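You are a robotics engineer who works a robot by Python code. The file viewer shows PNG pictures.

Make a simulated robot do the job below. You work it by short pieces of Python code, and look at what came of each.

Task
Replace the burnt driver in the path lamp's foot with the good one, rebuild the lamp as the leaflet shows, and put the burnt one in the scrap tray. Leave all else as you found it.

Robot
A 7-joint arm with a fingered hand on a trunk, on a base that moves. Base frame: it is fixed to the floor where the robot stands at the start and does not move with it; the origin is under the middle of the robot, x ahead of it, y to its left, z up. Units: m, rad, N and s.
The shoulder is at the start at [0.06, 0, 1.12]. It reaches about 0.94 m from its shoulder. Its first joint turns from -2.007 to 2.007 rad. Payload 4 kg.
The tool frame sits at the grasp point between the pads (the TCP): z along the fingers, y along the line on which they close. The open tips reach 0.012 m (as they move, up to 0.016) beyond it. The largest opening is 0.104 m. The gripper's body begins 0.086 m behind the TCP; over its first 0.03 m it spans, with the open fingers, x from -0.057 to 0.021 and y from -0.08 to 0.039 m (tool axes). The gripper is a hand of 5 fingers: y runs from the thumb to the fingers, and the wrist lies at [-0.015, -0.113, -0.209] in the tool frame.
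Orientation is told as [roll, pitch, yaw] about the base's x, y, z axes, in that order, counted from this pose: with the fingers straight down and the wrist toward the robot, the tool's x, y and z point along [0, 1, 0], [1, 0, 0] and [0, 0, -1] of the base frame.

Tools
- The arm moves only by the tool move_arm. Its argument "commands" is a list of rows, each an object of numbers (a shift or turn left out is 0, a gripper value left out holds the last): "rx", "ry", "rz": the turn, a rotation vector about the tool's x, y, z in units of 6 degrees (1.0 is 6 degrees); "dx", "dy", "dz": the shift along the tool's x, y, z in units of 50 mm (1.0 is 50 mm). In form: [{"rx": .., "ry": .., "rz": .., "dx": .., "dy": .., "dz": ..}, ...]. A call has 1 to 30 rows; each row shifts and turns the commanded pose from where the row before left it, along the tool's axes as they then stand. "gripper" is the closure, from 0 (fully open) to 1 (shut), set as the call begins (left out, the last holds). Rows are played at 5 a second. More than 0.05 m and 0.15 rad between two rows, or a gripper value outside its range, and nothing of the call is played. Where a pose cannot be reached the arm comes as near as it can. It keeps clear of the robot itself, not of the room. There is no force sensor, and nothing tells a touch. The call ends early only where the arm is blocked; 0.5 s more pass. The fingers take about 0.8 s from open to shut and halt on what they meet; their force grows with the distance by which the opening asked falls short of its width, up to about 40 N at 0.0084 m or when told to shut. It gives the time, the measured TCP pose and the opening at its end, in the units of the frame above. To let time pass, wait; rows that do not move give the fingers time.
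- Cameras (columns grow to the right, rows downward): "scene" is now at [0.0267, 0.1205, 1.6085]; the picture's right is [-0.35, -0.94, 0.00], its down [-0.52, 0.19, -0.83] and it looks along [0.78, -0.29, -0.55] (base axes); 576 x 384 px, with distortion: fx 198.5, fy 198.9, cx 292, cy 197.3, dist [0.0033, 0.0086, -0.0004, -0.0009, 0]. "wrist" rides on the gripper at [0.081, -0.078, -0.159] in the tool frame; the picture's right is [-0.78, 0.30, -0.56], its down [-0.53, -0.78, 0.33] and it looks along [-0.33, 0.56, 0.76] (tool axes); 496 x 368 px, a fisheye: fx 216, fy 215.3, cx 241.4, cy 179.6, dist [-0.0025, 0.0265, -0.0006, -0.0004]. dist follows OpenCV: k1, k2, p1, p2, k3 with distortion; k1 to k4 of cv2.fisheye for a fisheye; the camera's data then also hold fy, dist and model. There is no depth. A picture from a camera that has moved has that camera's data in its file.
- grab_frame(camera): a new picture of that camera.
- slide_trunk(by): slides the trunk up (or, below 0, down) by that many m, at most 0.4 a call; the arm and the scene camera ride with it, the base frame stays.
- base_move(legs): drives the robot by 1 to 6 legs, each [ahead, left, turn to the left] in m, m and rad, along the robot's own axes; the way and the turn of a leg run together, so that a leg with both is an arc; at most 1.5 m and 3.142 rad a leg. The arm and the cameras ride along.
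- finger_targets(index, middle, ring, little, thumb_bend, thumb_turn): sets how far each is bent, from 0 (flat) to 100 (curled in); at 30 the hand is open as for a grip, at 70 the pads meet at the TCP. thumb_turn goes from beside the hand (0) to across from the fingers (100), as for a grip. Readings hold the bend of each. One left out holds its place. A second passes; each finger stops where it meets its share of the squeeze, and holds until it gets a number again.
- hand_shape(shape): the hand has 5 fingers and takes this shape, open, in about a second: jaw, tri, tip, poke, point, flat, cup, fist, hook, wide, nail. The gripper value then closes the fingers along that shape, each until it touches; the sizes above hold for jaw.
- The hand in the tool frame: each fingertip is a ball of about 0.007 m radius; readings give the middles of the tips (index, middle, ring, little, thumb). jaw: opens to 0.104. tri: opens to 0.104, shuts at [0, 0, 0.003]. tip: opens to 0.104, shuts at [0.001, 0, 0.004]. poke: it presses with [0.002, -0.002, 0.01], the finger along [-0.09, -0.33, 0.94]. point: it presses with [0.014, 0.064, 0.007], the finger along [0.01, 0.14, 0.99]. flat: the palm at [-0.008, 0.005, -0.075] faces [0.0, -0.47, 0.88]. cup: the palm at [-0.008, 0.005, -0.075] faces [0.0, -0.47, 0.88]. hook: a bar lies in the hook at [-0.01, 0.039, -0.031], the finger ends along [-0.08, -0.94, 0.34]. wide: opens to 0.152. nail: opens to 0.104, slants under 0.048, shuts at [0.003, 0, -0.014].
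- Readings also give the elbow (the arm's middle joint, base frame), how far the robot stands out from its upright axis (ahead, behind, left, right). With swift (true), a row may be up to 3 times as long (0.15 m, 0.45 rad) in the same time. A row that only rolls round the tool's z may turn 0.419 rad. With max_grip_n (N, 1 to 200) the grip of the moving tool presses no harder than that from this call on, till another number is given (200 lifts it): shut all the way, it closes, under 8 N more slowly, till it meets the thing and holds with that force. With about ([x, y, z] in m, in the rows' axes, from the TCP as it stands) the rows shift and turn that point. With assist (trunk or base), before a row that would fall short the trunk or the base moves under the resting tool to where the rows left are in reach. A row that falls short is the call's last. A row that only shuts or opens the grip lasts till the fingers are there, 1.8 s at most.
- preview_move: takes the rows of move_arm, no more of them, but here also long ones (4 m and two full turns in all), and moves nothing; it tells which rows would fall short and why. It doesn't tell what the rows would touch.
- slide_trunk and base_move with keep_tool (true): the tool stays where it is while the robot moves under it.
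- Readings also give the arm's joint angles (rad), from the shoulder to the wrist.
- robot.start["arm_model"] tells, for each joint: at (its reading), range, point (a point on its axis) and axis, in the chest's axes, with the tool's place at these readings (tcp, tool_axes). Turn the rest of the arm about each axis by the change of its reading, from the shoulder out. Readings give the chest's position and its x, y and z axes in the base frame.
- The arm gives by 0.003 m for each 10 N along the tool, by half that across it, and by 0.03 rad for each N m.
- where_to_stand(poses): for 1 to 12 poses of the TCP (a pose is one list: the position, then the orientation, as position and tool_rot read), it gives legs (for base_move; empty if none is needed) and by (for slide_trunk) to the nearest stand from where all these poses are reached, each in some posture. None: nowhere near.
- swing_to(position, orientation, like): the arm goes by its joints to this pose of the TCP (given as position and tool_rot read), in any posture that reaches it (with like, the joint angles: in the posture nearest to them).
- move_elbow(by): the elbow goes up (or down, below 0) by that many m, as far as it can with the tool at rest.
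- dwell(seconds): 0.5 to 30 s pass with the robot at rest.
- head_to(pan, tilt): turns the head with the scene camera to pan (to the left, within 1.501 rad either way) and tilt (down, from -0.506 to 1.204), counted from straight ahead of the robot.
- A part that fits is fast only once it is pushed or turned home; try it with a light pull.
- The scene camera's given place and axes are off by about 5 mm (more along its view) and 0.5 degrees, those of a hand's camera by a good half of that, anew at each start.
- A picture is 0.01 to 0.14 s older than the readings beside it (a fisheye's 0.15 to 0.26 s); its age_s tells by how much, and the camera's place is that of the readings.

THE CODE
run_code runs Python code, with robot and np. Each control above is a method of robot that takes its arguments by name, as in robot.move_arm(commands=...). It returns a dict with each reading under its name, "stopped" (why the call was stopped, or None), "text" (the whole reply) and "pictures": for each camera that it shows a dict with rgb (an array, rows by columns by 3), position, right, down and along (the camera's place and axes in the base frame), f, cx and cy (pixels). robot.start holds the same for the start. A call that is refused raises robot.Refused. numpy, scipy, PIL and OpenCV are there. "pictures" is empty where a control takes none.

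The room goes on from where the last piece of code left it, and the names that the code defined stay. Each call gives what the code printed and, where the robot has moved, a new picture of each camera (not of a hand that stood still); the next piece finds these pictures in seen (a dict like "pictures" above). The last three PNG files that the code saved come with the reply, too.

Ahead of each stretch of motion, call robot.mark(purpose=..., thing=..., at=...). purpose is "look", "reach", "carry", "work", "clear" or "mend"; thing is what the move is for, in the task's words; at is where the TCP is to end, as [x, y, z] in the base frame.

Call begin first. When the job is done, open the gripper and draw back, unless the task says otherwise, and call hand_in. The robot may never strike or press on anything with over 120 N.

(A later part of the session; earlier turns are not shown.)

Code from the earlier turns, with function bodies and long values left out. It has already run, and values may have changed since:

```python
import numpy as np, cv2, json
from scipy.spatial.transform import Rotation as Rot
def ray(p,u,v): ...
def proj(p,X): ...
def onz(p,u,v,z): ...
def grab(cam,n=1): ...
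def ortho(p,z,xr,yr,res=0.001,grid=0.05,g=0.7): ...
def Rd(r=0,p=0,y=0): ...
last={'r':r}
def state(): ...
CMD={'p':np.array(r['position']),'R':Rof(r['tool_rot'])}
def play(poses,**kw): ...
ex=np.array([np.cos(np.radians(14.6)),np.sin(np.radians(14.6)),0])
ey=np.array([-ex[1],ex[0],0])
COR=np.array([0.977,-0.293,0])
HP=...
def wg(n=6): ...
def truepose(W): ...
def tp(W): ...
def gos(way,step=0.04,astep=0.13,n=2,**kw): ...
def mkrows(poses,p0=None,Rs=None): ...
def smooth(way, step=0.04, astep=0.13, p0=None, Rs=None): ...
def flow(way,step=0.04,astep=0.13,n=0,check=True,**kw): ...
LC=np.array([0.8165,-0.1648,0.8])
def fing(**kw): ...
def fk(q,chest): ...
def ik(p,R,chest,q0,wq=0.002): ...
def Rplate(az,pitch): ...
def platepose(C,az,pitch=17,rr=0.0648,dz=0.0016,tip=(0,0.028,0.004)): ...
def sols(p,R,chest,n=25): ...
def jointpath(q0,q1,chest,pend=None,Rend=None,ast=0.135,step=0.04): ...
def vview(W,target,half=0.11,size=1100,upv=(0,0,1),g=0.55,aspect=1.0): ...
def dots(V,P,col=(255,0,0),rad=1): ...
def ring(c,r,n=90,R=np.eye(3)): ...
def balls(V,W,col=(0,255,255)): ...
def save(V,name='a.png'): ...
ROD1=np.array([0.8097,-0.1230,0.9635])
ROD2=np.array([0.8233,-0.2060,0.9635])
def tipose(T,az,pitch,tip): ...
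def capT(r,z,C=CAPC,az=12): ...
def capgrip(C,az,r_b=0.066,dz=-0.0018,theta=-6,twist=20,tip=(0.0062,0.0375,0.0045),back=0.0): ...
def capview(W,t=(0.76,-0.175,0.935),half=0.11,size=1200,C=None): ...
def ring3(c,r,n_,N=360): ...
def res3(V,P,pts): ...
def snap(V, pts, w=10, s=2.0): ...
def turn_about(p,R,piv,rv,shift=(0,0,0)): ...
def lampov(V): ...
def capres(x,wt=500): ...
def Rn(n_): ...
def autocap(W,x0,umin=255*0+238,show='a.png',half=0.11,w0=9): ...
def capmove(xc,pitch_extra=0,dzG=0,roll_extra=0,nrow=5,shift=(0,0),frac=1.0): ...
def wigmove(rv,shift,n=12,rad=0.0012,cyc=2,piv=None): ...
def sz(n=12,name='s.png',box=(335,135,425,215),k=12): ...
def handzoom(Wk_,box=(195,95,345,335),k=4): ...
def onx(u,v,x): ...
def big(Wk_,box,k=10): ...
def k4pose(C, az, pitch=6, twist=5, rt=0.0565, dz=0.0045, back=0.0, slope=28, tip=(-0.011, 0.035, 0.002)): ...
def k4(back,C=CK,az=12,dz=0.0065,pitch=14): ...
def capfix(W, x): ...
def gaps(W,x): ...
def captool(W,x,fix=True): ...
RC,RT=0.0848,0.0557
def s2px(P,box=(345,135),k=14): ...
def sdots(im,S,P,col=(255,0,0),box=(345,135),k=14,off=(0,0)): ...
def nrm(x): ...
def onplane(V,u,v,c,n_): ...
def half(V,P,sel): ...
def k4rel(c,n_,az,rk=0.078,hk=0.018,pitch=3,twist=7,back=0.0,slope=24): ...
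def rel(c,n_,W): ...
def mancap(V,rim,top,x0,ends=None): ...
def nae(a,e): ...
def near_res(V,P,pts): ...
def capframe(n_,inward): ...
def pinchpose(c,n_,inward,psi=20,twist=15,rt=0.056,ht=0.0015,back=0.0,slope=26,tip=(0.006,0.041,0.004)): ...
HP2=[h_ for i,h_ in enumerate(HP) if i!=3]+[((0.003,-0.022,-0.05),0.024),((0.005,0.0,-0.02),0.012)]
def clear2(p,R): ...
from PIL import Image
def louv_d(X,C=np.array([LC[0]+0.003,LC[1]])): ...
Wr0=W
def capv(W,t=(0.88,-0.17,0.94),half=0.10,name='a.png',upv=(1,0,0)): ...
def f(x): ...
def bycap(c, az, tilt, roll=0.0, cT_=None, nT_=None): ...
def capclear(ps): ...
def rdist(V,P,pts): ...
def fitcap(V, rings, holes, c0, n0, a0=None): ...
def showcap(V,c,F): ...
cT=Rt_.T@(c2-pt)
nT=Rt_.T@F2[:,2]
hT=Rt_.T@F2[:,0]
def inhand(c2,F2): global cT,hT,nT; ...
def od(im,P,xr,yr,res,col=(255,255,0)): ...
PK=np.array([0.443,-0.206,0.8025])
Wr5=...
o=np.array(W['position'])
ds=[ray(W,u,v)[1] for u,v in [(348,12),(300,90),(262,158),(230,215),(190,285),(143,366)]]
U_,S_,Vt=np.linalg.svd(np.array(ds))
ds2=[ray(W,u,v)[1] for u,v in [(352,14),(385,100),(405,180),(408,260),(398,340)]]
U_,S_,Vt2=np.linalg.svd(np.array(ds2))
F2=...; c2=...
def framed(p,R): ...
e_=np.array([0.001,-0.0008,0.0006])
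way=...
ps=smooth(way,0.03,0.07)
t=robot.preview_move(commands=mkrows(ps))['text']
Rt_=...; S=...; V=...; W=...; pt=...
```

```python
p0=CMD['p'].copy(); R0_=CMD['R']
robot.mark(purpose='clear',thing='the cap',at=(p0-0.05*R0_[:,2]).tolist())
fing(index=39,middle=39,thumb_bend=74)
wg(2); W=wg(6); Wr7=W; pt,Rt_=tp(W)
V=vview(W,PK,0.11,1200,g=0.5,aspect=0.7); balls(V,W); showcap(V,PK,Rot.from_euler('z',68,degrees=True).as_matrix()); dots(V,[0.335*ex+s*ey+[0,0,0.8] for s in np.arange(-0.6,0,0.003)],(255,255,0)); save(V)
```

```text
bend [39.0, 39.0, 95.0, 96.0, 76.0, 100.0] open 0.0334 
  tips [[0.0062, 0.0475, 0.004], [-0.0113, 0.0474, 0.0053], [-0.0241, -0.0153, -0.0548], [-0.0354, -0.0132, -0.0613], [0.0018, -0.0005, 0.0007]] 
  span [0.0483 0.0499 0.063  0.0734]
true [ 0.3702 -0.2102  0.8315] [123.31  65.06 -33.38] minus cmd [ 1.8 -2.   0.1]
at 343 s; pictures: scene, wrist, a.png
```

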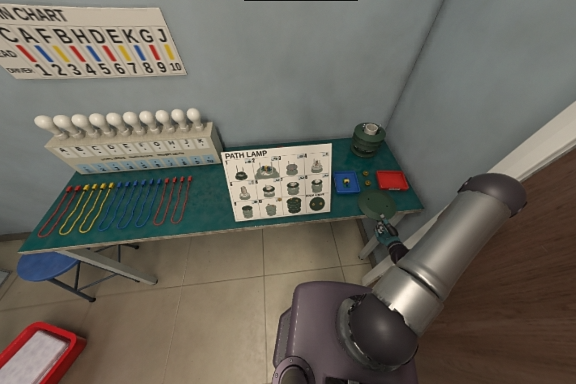

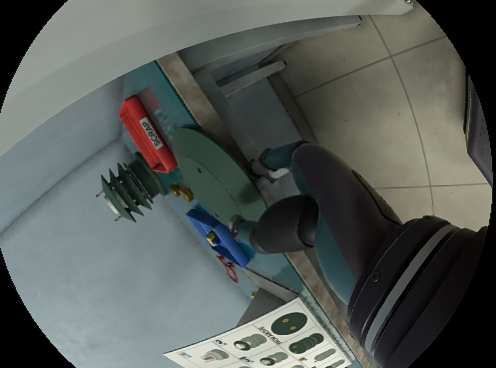

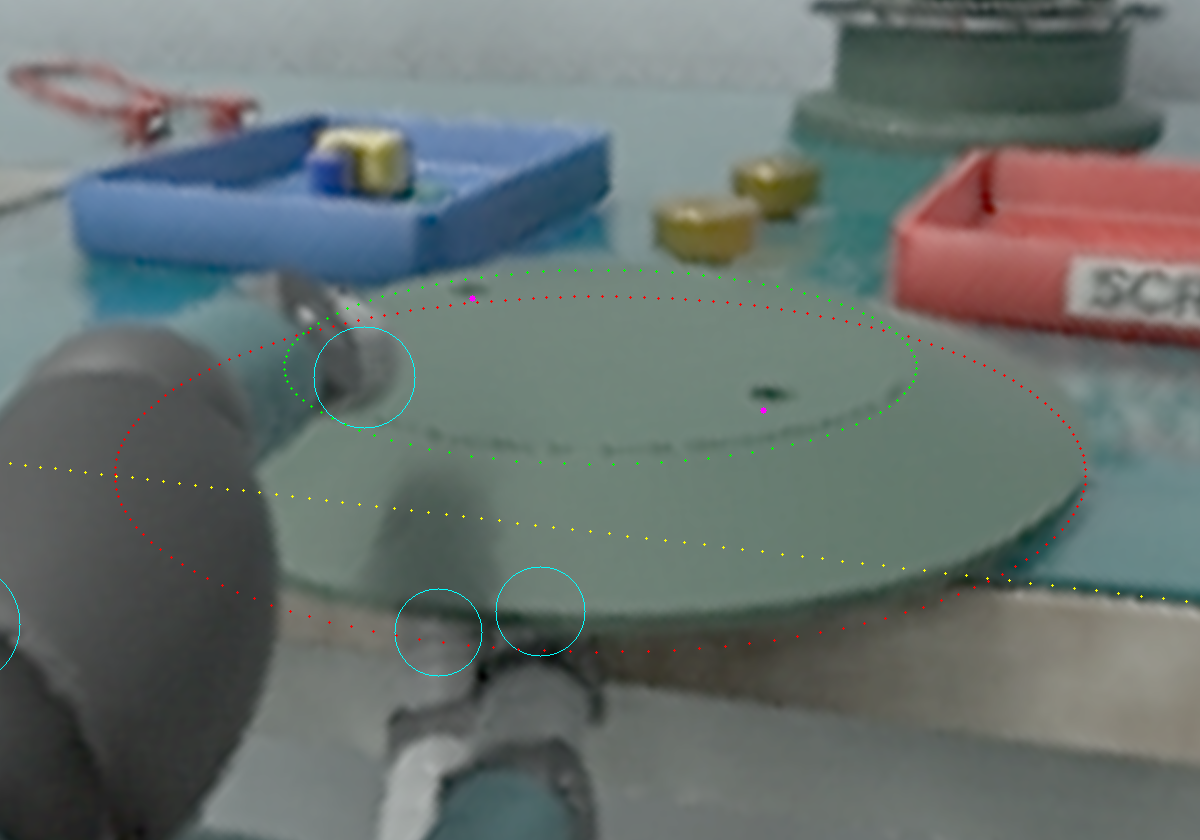

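```python
S=grab('scene',16); Sb=S
Image.fromarray(ortho(S,0.80,(0.25,1.0),(-0.45,0.65),0.0008,0.1,0.6)).save('s.png')
Image.fromarray(ortho(Wr0,0.80,(0.45,1.0),(-0.45,0.6),0.0008,0.1,0.55)).save('b.png')
V=vview(Wr7,(LC[0],LC[1],0.885),0.10,1100,g=0.5); lampov(V); save(V)
```

```text
at 343 s; pictures: s.png, b.png, a.png
```

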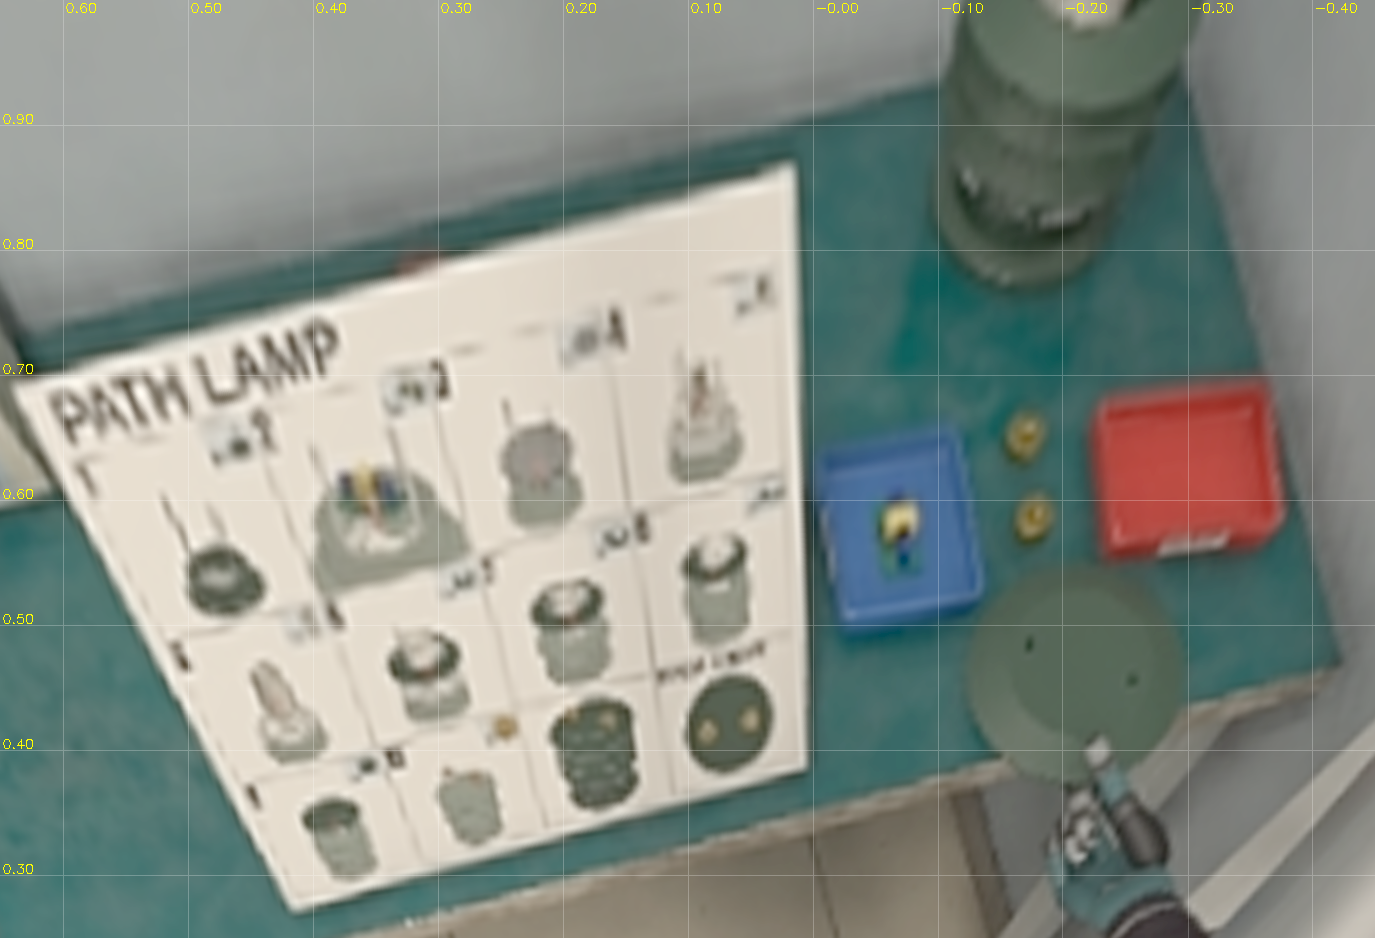

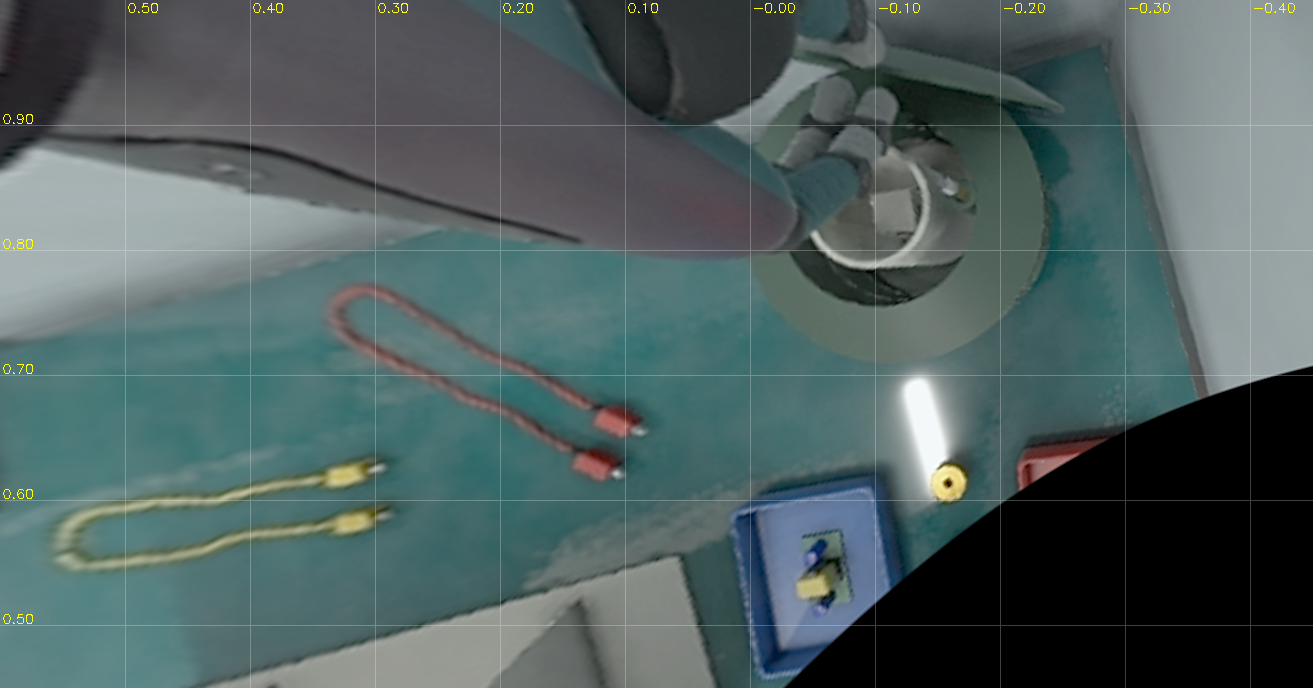

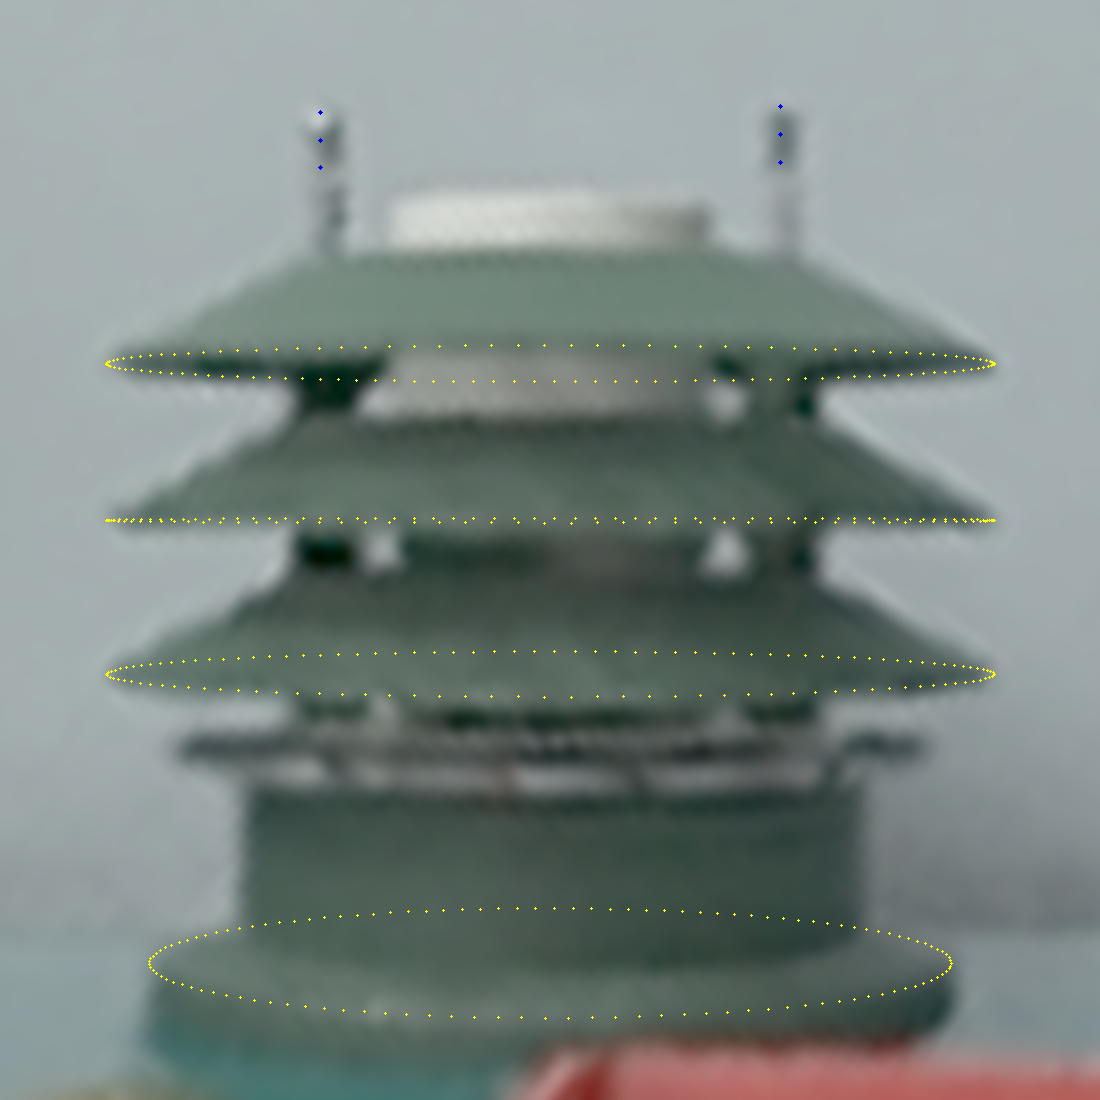

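```python
chest=np.array(last['r']['chest position']); qn=np.array(last['r']['joint angles'])
p0=CMD['p'].copy(); R0_=CMD['R']; hz=R0_[:,2].copy(); hz[2]=0; hz/=np.linalg.norm(hz)
p1=p0-0.055*hz+[0,0.012,-0.006]; p2=p1+[-0.005,0.01,0.06]
q2,e=ik(p2,R0_,chest,qn); print(q2.round(2),e)
RL=Rd(0,0,20); pT=np.array([LC[0]-0.245-0.004,LC[1],1.03])
qT,e=ik(pT,RL,chest,np.array([0.2,0.6,0,1.4,0,1.3,0])); print(qT.round(2),e,fk(qT,chest)[2][3].round(2))
sv=(CMD['p'].copy(),CMD['R']); CMD['p']=p2
jp=jointpath(q2,qT,chest,pT,RL); CMD['p'],CMD['R']=sv
LEAF=np.array([np.array([0.375,0.005,0.8])*(1-a)*(1-b)+np.array([0.265,0.41,0.8])*(1-a)*b+np.array([0.518,0.045,1.08])*a*(1-b)+np.array([0.41,0.45,1.08])*a*b for a in np.linspace(0,1,25) for b in np.linspace(0,1,25)])
def leafd(p,R):
    P=np.array([np.array(p)+R@np.array(a) for a,b in HP]); rr=np.array([b for a,b in HP]); return (np.linalg.norm(P[:,None]-LEAF[None],axis=2).min(1)-rr).min().round(3)
for p,R in jp: print(p.round(3),leafd(p,R),framed(p,R))
ps=smooth([(p1,R0_,0.025),(p2,R0_)]+[(p,R) for p,R in jp[2::3]]+([jp[-1]] if (len(jp)-3)%3 else []),0.045,0.14); print(len(ps))
print(robot.preview_move(commands=mkrows(ps if len(ps)<=30 else ps[1::2]+[ps[-1]]))['text'][:300])
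```

```text
[ 0.73  1.11 -0.17  2.23  2.13  1.43 -0.48] 6.743862844641751e-07
[ 0.54  0.77  0.43  1.26  0.14  0.63 -0.74] 9.313167608650312e-06 [ 0.14 -0.19  1.37]
[ 0.327 -0.19   0.891] 0.178 0.028
[ 0.339 -0.169  0.896] 0.157 0.029
[ 0.347 -0.15   0.901] 0.14 0.031
[ 0.353 -0.134  0.905] 0.125 0.035
[ 0.358 -0.119  0.908] 0.112 0.04
[ 0.362 -0.106  0.91 ] 0.102 0.047
[ 0.364 -0.097  0.912] 0.095 0.047
[ 0.367 -0.089  0.912] 0.089 0.041
[ 0.371 -0.083  0.913] 0.086 0.036
[ 0.375 -0.08   0.912] 0.083 0.031
[ 0.38  -0.08   0.912] 0.082 0.029
[ 0.387 -0.081  0.912] 0.083 0.027
[ 0.394 -0.085  0.913] 0.087 0.031
[ 0.405 -0.09   0.915] 0.094 0.039
[ 0.417 -0.096  0.918] 0.102 0.048
[ 0.432 -0.104  0.923] 0.113 0.061
[ 0.447 -0.112  0.93 ] 0.125 0.073
[ 0.464 -0.121  0.939] 0.138 0.085
[ 0.484 -0.131  0.952] 0.152 0.099
[ 0.503 -0.14   0.966] 0.166 0.111
[ 0.524 -0.149  0.983] 0.164 0.122
[ 0.547 -0.158  1.006] 0.164 0.134
[ 0.568 -0.165  1.03 ] 0.166 0.144
25
every row is in reach
fingertips at the last pose, as now bent (base frame): [[0.609, -0.143, 1.025], [0.614, -0.159, 1.024], [0.56, -0.193, 1.084], [0.566, -0.202, 1.09], [0.565, -0.164, 1.028]]
at 343 s; pictures: scene, wrist
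```

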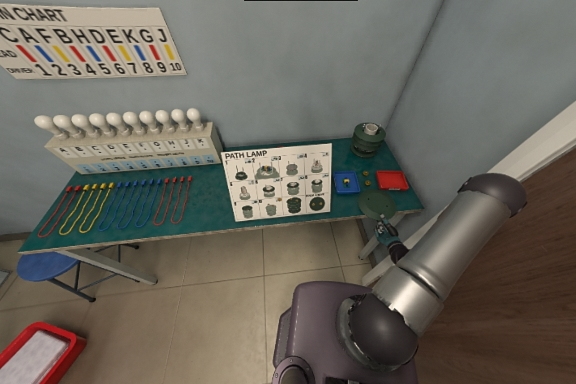

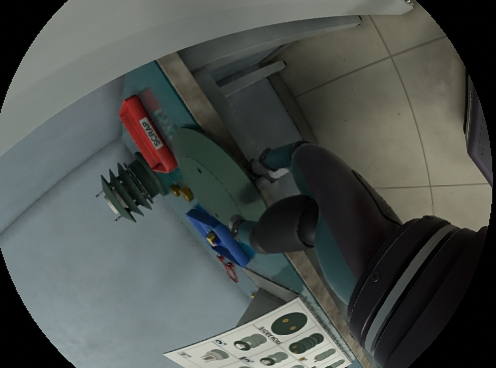

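```python
pT=np.array([LC[0]-0.21-0.004,LC[1],1.03]); qT,e=ik(pT,RL,chest,np.array([0.4,0.7,0.3,1.3,0.1,0.8,-0.6]))
sv=(CMD['p'].copy(),CMD['R']); CMD['p']=p2
jp=jointpath(q2,qT,chest,pT,RL); CMD['p'],CMD['R']=sv
ps=smooth([(p1,R0_,0.025),(p2,R0_)]+[(p,R) for p,R in jp[2::3]]+([jp[-1]] if (len(jp)-3)%3 else []),0.045,0.14)
t=robot.preview_move(commands=mkrows(ps))['text']; print(len(ps),t[:30],min(leafd(*a) for a in ps),min(framed(*a) for a in ps))
if t.startswith('every'):
    robot.mark(purpose='clear',thing='the cap',at=pT.tolist())
    play(ps)
    robot.mark(purpose='reach',thing='the top louvre',at=[LC[0],LC[1],1.03])
    r=robot.base_move(legs=[[0.21,0.0,0.0]]); last['r']=r; print(r['stopped'],r['robot x, y, heading'],r['position'])
    CMD['p'],CMD['R']=state()
    fing(index=47,middle=47,ring=18,little=18,thumb_bend=47)
    wg(2); W=wg(6); Wl0=W; tp(W)
    V=vview(W,(LC[0],LC[1],0.97),0.11,1200,g=0.5); balls(V,W); lampov(V); dots(V,ring([LC[0],LC[1],0.939],0.048),(255,0,0)); dots(V,ring([LC[0],LC[1],0.95],0.029),(0,255,0)); save(V)
```

```text
26 every row is in reach
fingerti 0.092 0.017
t 349.6 pos [0.6026, -0.167, 1.0288] rpy [-0.2  0.1 19.9] open 0.0327 stopped None
   q [0.014, 0.869, -0.511, 1.098, 1.009, 0.892, -1.133] elbow [0.201, -0.0651, 1.3446] bend [39.0, 39.0, 95.0, 96.0, 75.0, 100.0]
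   err mm [ 0.1 -2.2 -1.2] deg [-0.23 -0.02 -0.12]
None [0.0867, -0.0595, 0.008] [0.8121, -0.1664, 1.0284]
bend [47.0, 47.0, 53.0, 62.0, 49.0, 100.0] open 0.0597 
  tips [[0.0063, 0.0365, 0.0043], [-0.011, 0.0368, 0.0044], [-0.0275, 0.0325, -0.0067], [-0.04, 0.027, -0.0229], [-0.0057, -0.0371, 0.0032]] 
  span [0.0746 0.0741 0.0736 0.0772]
true [ 0.8114 -0.1676  1.0278] [-0.14  0.07 19.95] minus cmd [-0.7 -1.2 -0.6]
at 354 s; pictures: scene, wrist, a.png
```

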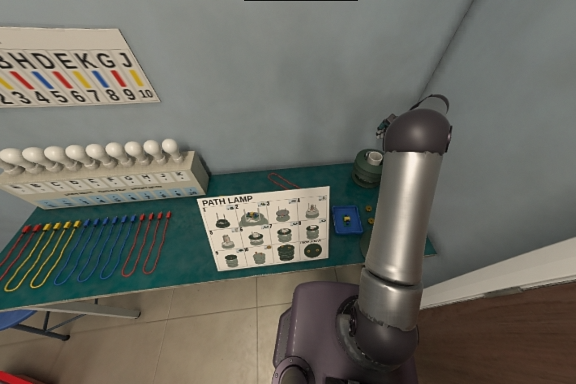

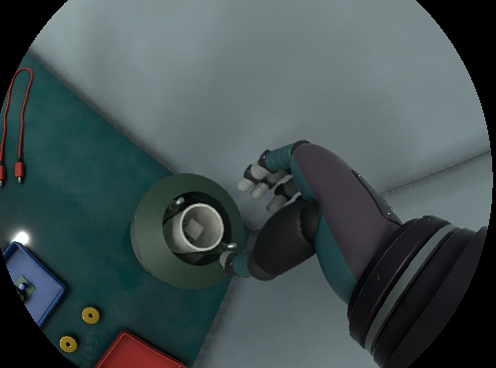

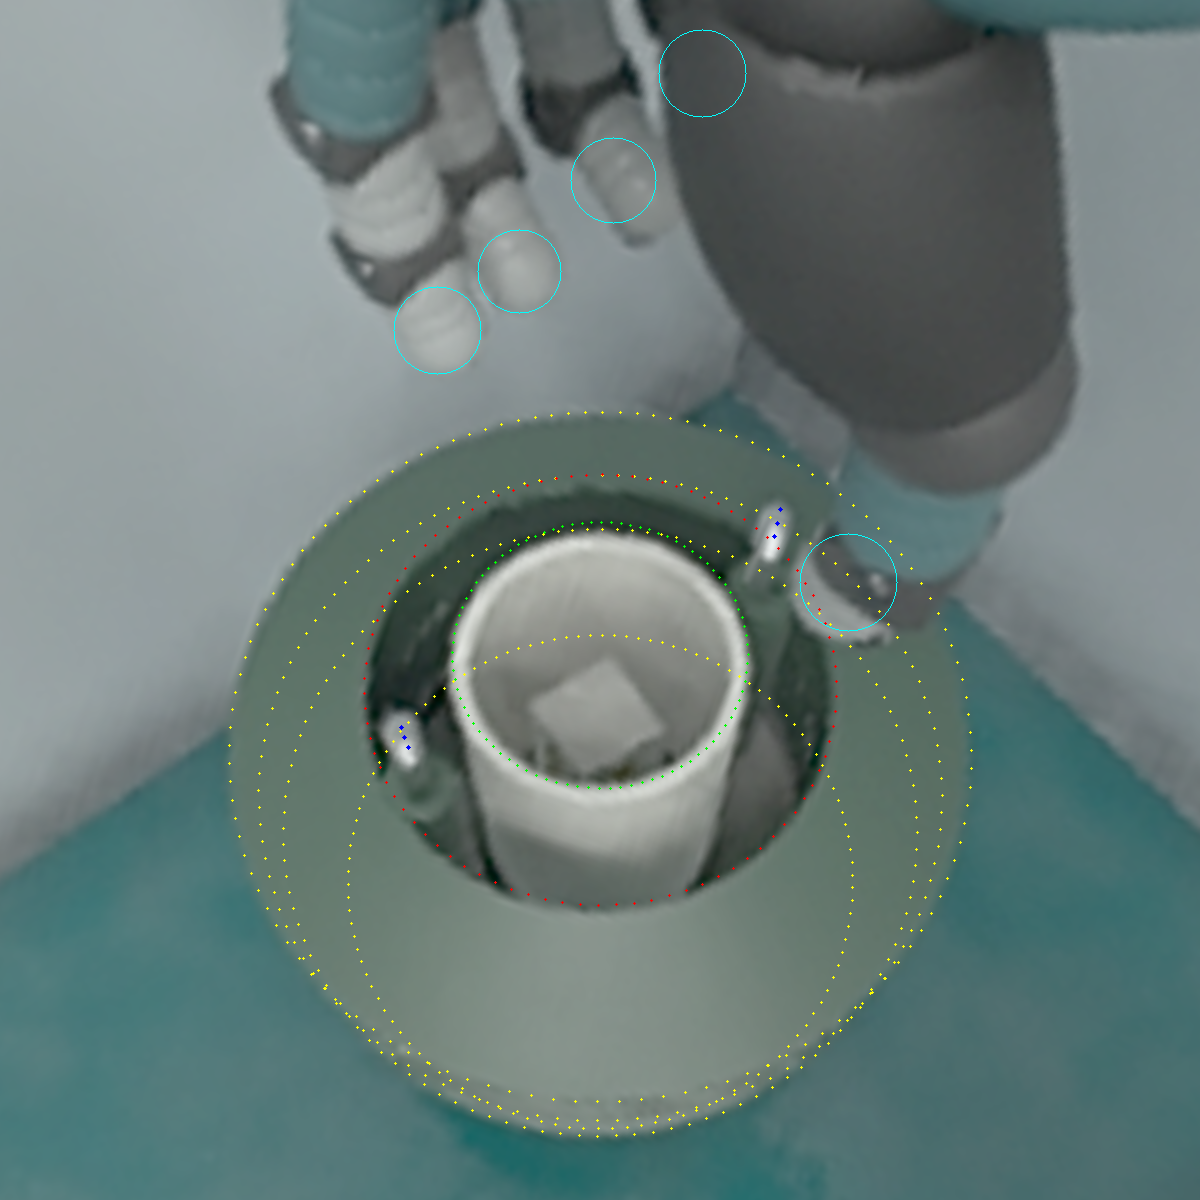

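```python
def toolplane(W,x0=0.0,yr=(-0.10,0.09),zr=(-0.12,0.03),res=0.00016,g=0.5):
    p,R=truepose(W); ys=np.arange(yr[0],yr[1],res); zs=np.arange(zr[0],zr[1],res); Y,Z=np.meshgrid(ys,zs)
    X=p+np.stack([np.full(Y.size,x0),Y.ravel(),Z.ravel()],1)@R.T; uv=proj(W,X).astype(np.float32)
    im=cv2.remap((255*(W['rgb']/255.)**g).astype(np.uint8),uv[:,0].reshape(Y.shape),uv[:,1].reshape(Y.shape),cv2.INTER_CUBIC)
    ov=im.copy()
    for y in np.arange(np.ceil(yr[0]/0.01)*0.01,yr[1],0.01): j=int((y-yr[0])/res); cv2.line(ov,(j,0),(j,im.shape[0]),(255,255,0),1); cv2.putText(im,'%.0f'%(y*1000),(j+2,12),0,0.45,(255,255,0),1);cv2.putText(ov,'%.0f'%(y*1000),(j+2,12),0,0.45,(255,255,0),1)
    for z in np.arange(np.ceil(zr[0]/0.01)*0.01,zr[1],0.01): i=int((z-zr[0])/res); cv2.line(ov,(0,i),(im.shape[1],i),(255,255,0),1); cv2.putText(im,'%.0f'%(z*1000),(2,i-2),0,0.45,(255,255,0),1);cv2.putText(ov,'%.0f'%(z*1000),(2,i-2),0,0.45,(255,255,0),1)
    im=cv2.addWeighted(im,0.8,ov,0.2,0)
    for f in last['r']['fingertips']:
        o=R.T@(np.array(W['position'])-p); f=np.array(f); q=o+(f-o)*(x0-o[0])/(f[0]-o[0]); cv2.circle(im,(int((q[1]-yr[0])/res),int((q[2]-zr[0])/res)),3,(0,255,255),-1)
    return im
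Image.fromarray(toolplane(Wl0,0.0)).save('a.png')
```

```text
at 354 s; pictures: a.png
```

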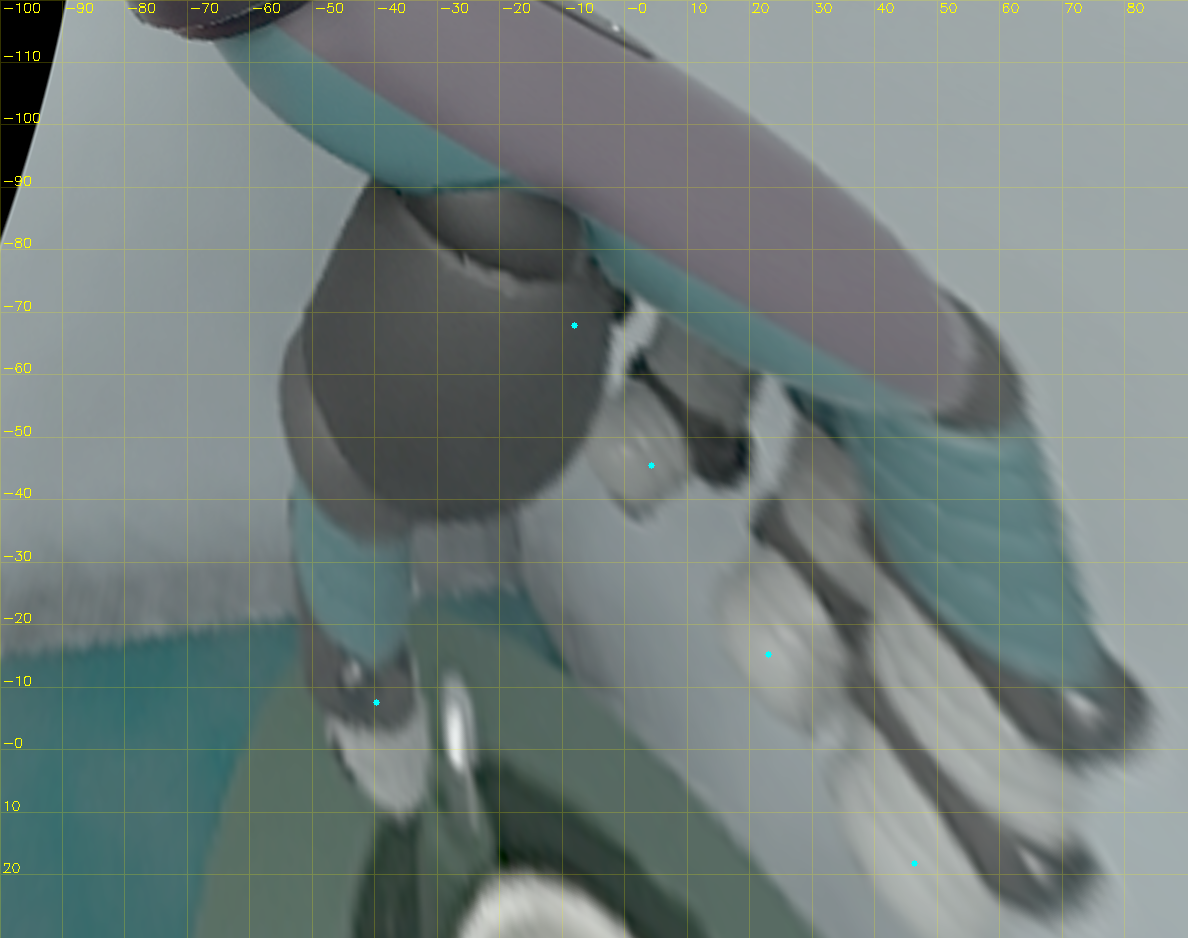

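```python
AXT=np.array([-0.002,0.0,0.0])   # lamp axis in the tool frame for the spread grip
def over(C,z,R): return np.array([C[0],C[1],z])-R@AXT
robot.mark(purpose='reach',thing='the top louvre',at=over(LC,0.938,RL).tolist())
flow([(over(LC,0.975,RL),RL,0.025),(over(LC,0.957,RL),RL,0.012)],n=2,max_grip_n=14)
print(last['r']['bend'],last['r']['fingertips'])
def lview(W,z=0.94,C=None,half=0.09,name='a.png',glass=True):
    C=LC if C is None else C
    V=vview(W,(C[0],C[1],z),half,1100,g=0.5); balls(V,W); dots(V,ring([C[0],C[1],z],0.0472),(255,0,0)); dots(V,ring([C[0],C[1],z-0.0205],0.08,120),(255,255,0))
    if glass: dots(V,ring([LC[0],LC[1],0.95],0.029),(0,255,0))
    dots(V,[[Rr[0],Rr[1],zz] for zz in (0.955,0.96,0.965) for Rr in (ROD1,ROD2)],(0,0,255),2); save(V,name); return V
def radii(W,C=None):
    C=LC if C is None else C; p,R=truepose(W); P=p+np.array(last['r']['fingertips'])@R.T; print('tip r',np.linalg.norm(P[:,:2]-np.array(C[:2]),axis=1).round(4),'z',P[:,2].round(4))
wg(2); W=wg(6); Wl1=W; tp(W); radii(W); lview(W,0.939)
```

```text
t 355.8 pos [0.8156, -0.1636, 0.9581] rpy [-0.2  0.1 19.9] open 0.06 stopped None
   q [0.045, 0.951, -0.424, 1.147, 1.068, 0.768, -1.243] elbow [0.4317, -0.071, 1.3218] bend [47.0, 47.0, 31.0, 46.0, 46.0, 100.0]
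   err mm [-0.2 -0.7  1.1] deg [-0.25  0.03 -0.12]
[47.0, 47.0, 31.0, 46.0, 46.0, 100.0] [[0.0063, 0.0365, 0.0043], [-0.011, 0.0368, 0.0044], [-0.028, 0.0586, -0.0039], [-0.0423, 0.0443, -0.0192], [-0.0057, -0.0371, 0.0032]]
true [ 0.8147 -0.1638  0.9563] [-0.16  0.07 19.89] minus cmd [-1.1 -0.8 -0.7]
tip r [0.036  0.0367 0.0631 0.0592 0.0386] z [0.952  0.9519 0.9603 0.9756 0.9532]
at 356 s; pictures: scene, wrist, a.png
```

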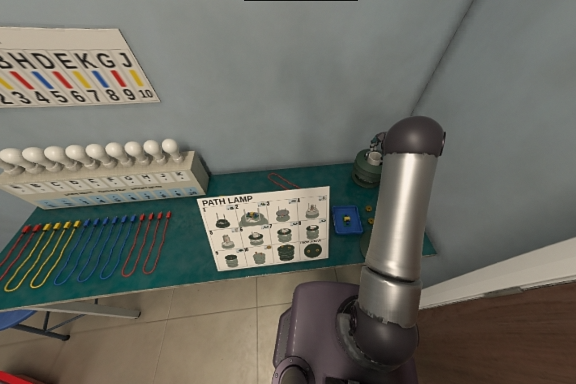

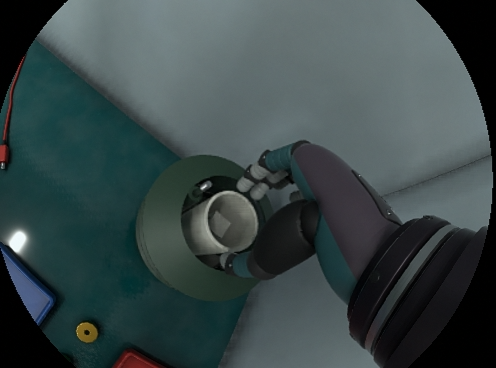

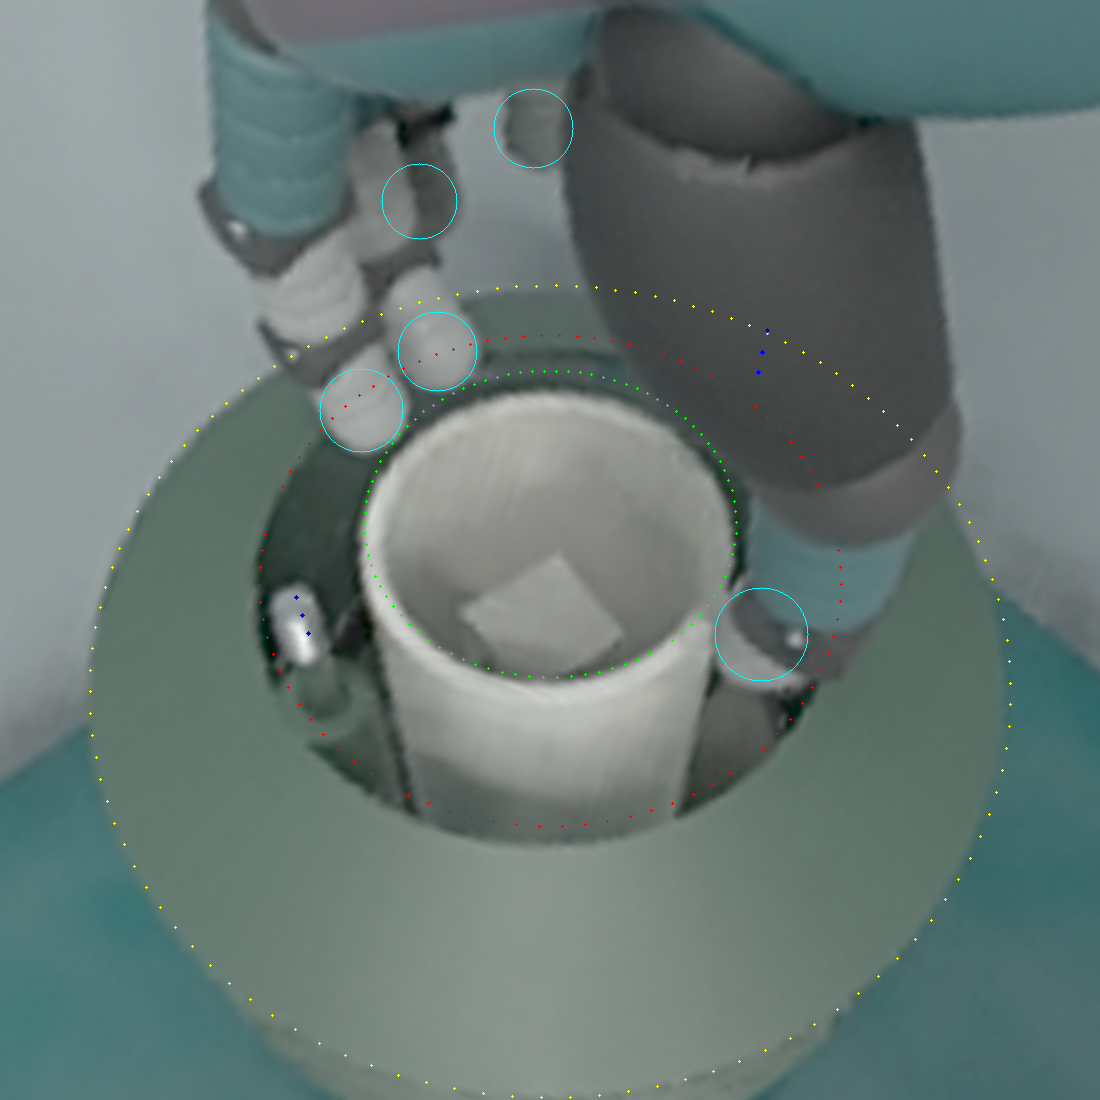

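```python
LCc=np.array([LC[0]+0.001,LC[1]+0.0003])
gos([(over(LCc,0.9355,RL),RL,0.008)],n=1)
print(last['r']['bend'],last['r']['fingertips'])
robot.mark(purpose='work',thing='the top louvre',at=CMD['p'].tolist())
fing(index=39,middle=39,thumb_bend=39)
wg(2); W=wg(6); Wl2=W; tp(W); radii(W); lview(W,0.9365)
```

```text
t 357.2 pos [0.8164, -0.1641, 0.9365] rpy [-0.2  0.1 19.9] open 0.06 stopped None
   q [0.049, 0.99, -0.419, 1.145, 1.107, 0.744, -1.281] elbow [0.44, -0.0747, 1.3105] bend [47.0, 47.0, 23.0, 43.0, 46.0, 100.0]
   err mm [-0.4 -1.5  1. ] deg [-0.23 -0.02 -0.12]
[47.0, 47.0, 23.0, 43.0, 46.0, 100.0] [[0.0063, 0.0365, 0.0043], [-0.011, 0.0368, 0.0044], [-0.0294, 0.0712, -0.0052], [-0.0429, 0.048, -0.0191], [-0.0057, -0.0371, 0.0032]]
bend [43.0, 45.0, 18.0, 36.0, 37.0, 100.0] open 0.0674 
  tips [[0.0069, 0.0423, 0.0051], [-0.0108, 0.0385, 0.0044], [-0.0289, 0.0765, -0.0065], [-0.0442, 0.0544, -0.0179], [-0.0052, -0.0397, 0.0052]] 
  span [0.0829 0.0784 0.1192 0.1044]
true [ 0.8179 -0.1633  0.9373] [-0.17 -0.17 20.14] minus cmd [ 1.  -0.7  1.8]
tip r [0.0448 0.0415 0.0831 0.0708 0.0381] z [0.9323 0.933  0.9441 0.9555 0.932 ]
at 358 s; pictures: scene, wrist, a.png
```

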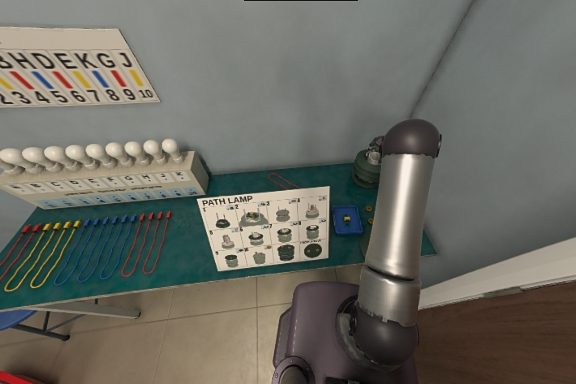

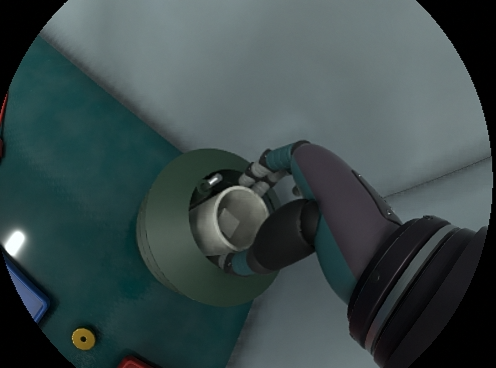

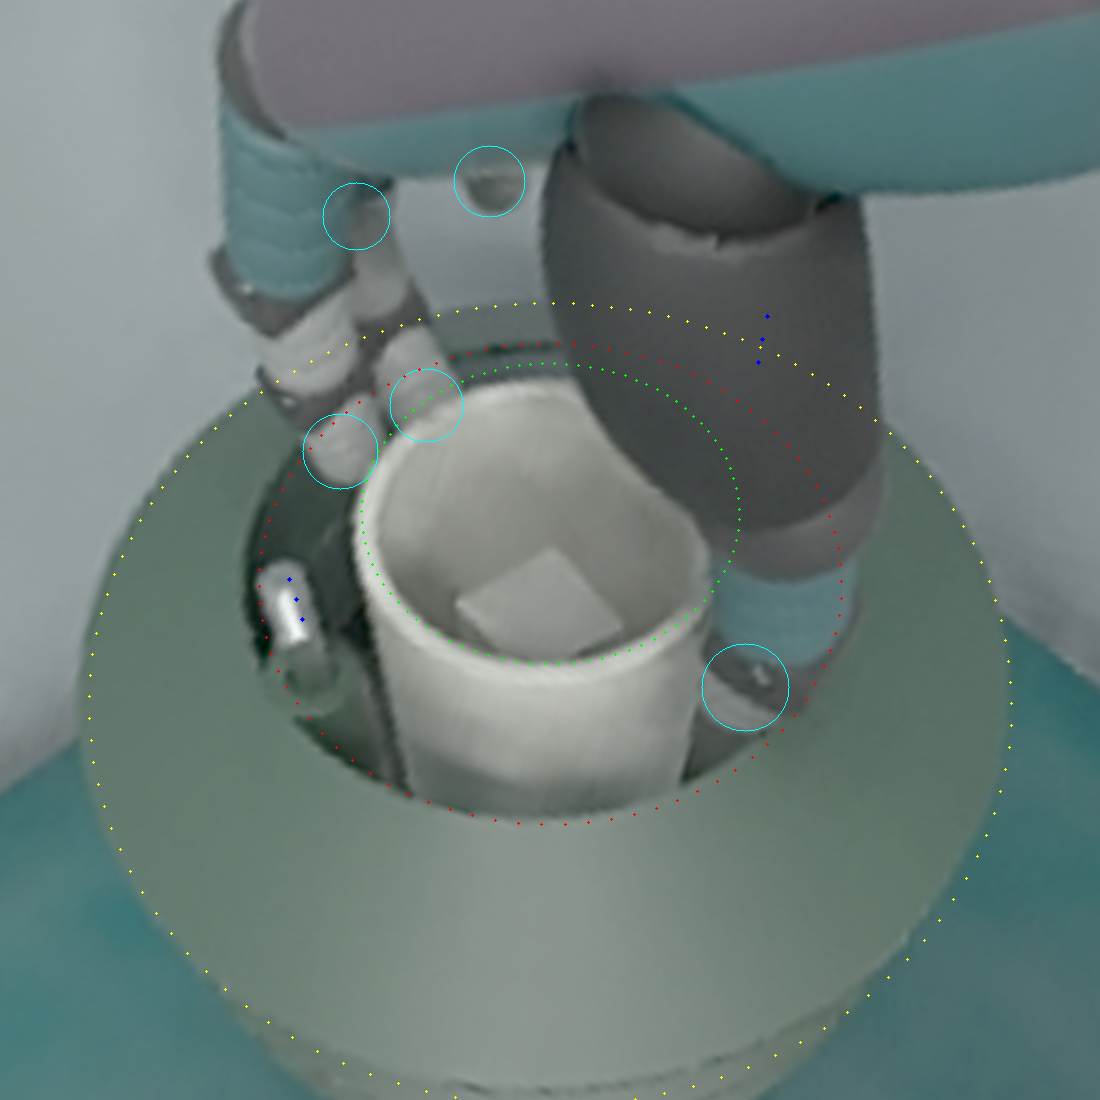

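```python
robot.mark(purpose='carry',thing='the top louvre',at=over(LCc,0.9505,RL).tolist())
gos([(over(LCc,0.9505,RL),RL,0.005)],n=1)
print(last['r']['bend'],last['r']['fingertips'])
wg(2); W=wg(6); Wl3=W; tp(W); radii(W); lview(W,0.9515)
S=sz(8,'s.png',(345,135,405,200),14)
```

```text
t 359.5 pos [0.8177, -0.1641, 0.9499] rpy [-0.2  0.  20.2] open 0.0674 stopped None
   q [0.045, 0.969, -0.426, 1.145, 1.091, 0.761, -1.265] elbow [0.4338, -0.0692, 1.316] bend [42.0, 44.0, 18.0, 36.0, 36.0, 100.0]
   err mm [ 0.9 -1.5 -0.6] deg [-0.22 -0.08  0.17]
[42.0, 44.0, 18.0, 36.0, 36.0, 100.0] [[0.0062, 0.0436, 0.0051], [-0.0108, 0.0408, 0.0041], [-0.0289, 0.0765, -0.0065], [-0.0442, 0.0544, -0.0179], [-0.0052, -0.0397, 0.0052]]
true [ 0.8158 -0.1649  0.9488] [-0.24  0.03 20.03] minus cmd [-1.  -2.2 -1.7]
tip r [0.0434 0.0415 0.0811 0.0694 0.0407] z [0.9437 0.9447 0.9554 0.9669 0.9436]
at 359 s; pictures: scene, wrist, a.png, s.png
```

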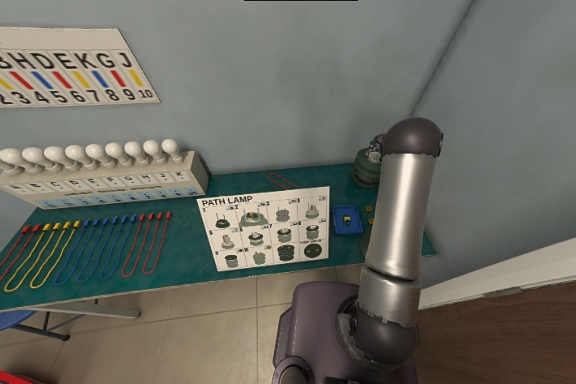

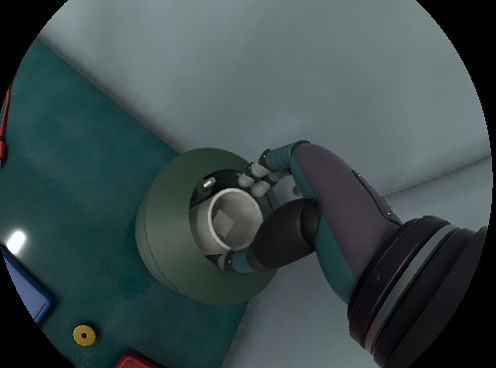

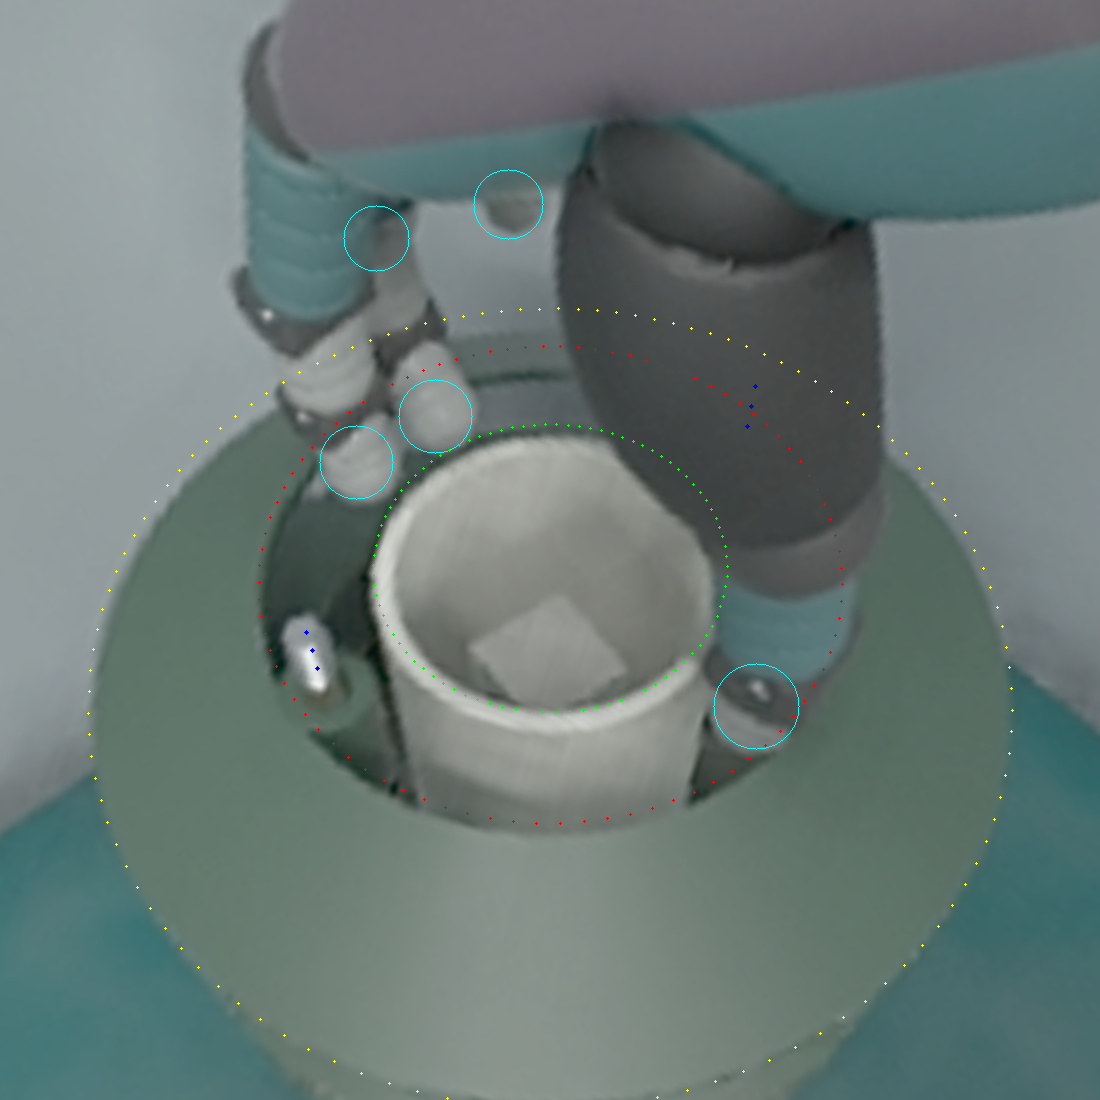

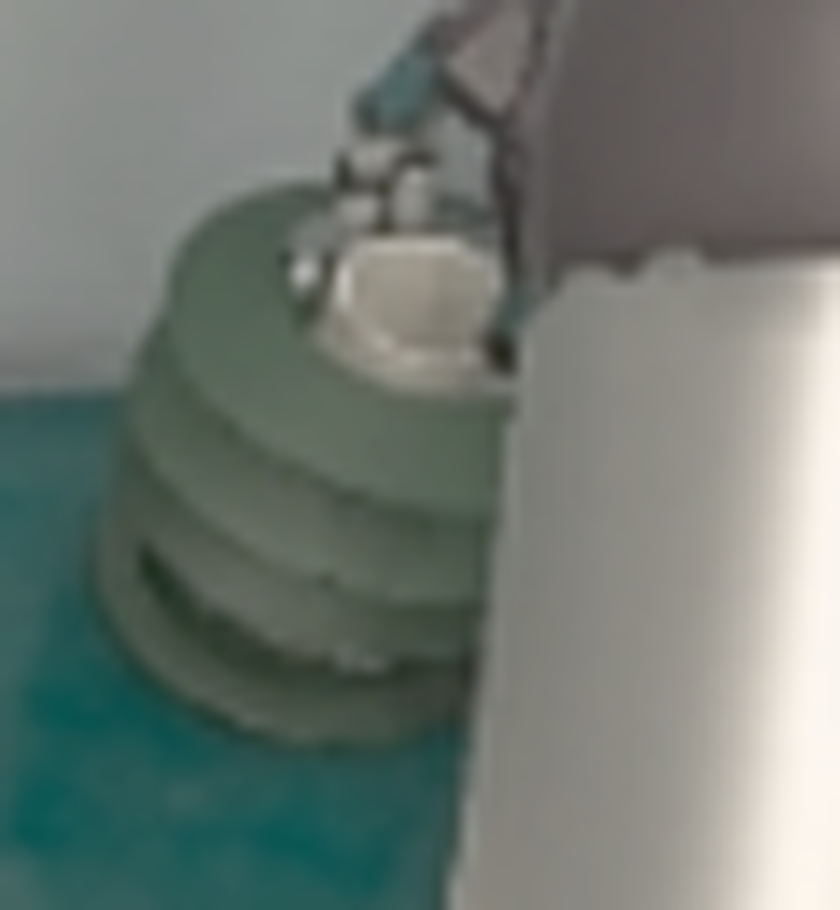

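```python
fing(index=42,middle=43,thumb_bend=35)
robot.mark(purpose='carry',thing='the top louvre',at=over(LCc,1.005,RL).tolist())
gos([(over(LCc,1.005,RL),RL,0.010)],n=1)
print(last['r']['bend'],last['r']['fingertips'])
wg(2); W=wg(6); Wl4=W; tp(W); radii(W); lview(W,1.005)
```

```text
bend [43.0, 44.0, 18.0, 27.0, 36.0, 100.0] open 0.0662 
  tips [[0.006, 0.0416, 0.004], [-0.0108, 0.0408, 0.0041], [-0.0289, 0.0765, -0.0065], [-0.0462, 0.0612, -0.0214], [-0.0057, -0.0395, 0.0053]] 
  span [0.0819 0.0805 0.1189 0.1118]
t 362.7 pos [0.8158, -0.1643, 1.0055] rpy [-0.1 -0.1 20. ] open 0.0813 stopped None
   q [0.026, 0.894, -0.468, 1.115, 1.014, 0.843, -1.159] elbow [0.4182, -0.0684, 1.3396] bend [42.0, 43.0, 18.0, 27.0, 34.0, 100.0]
   err mm [-1.  -1.7  0.5] deg [-0.03 -0.07 -0.  ]
[42.0, 43.0, 18.0, 27.0, 34.0, 100.0] [[0.006, 0.0427, 0.0045], [-0.0105, 0.0421, 0.0042], [-0.0289, 0.0765, -0.0065], [-0.0462, 0.0612, -0.0214], [-0.0077, -0.0521, 0.0031]]
true [ 0.8146 -0.1632  1.0046] [-0.21  0.15 19.96] minus cmd [-2.2 -0.6 -0.4]
tip r [0.0422 0.0417 0.0799 0.0744 0.0536] z [1.     1.0003 1.011  1.026  1.0017]
at 363 s; pictures: scene, wrist, a.png
```

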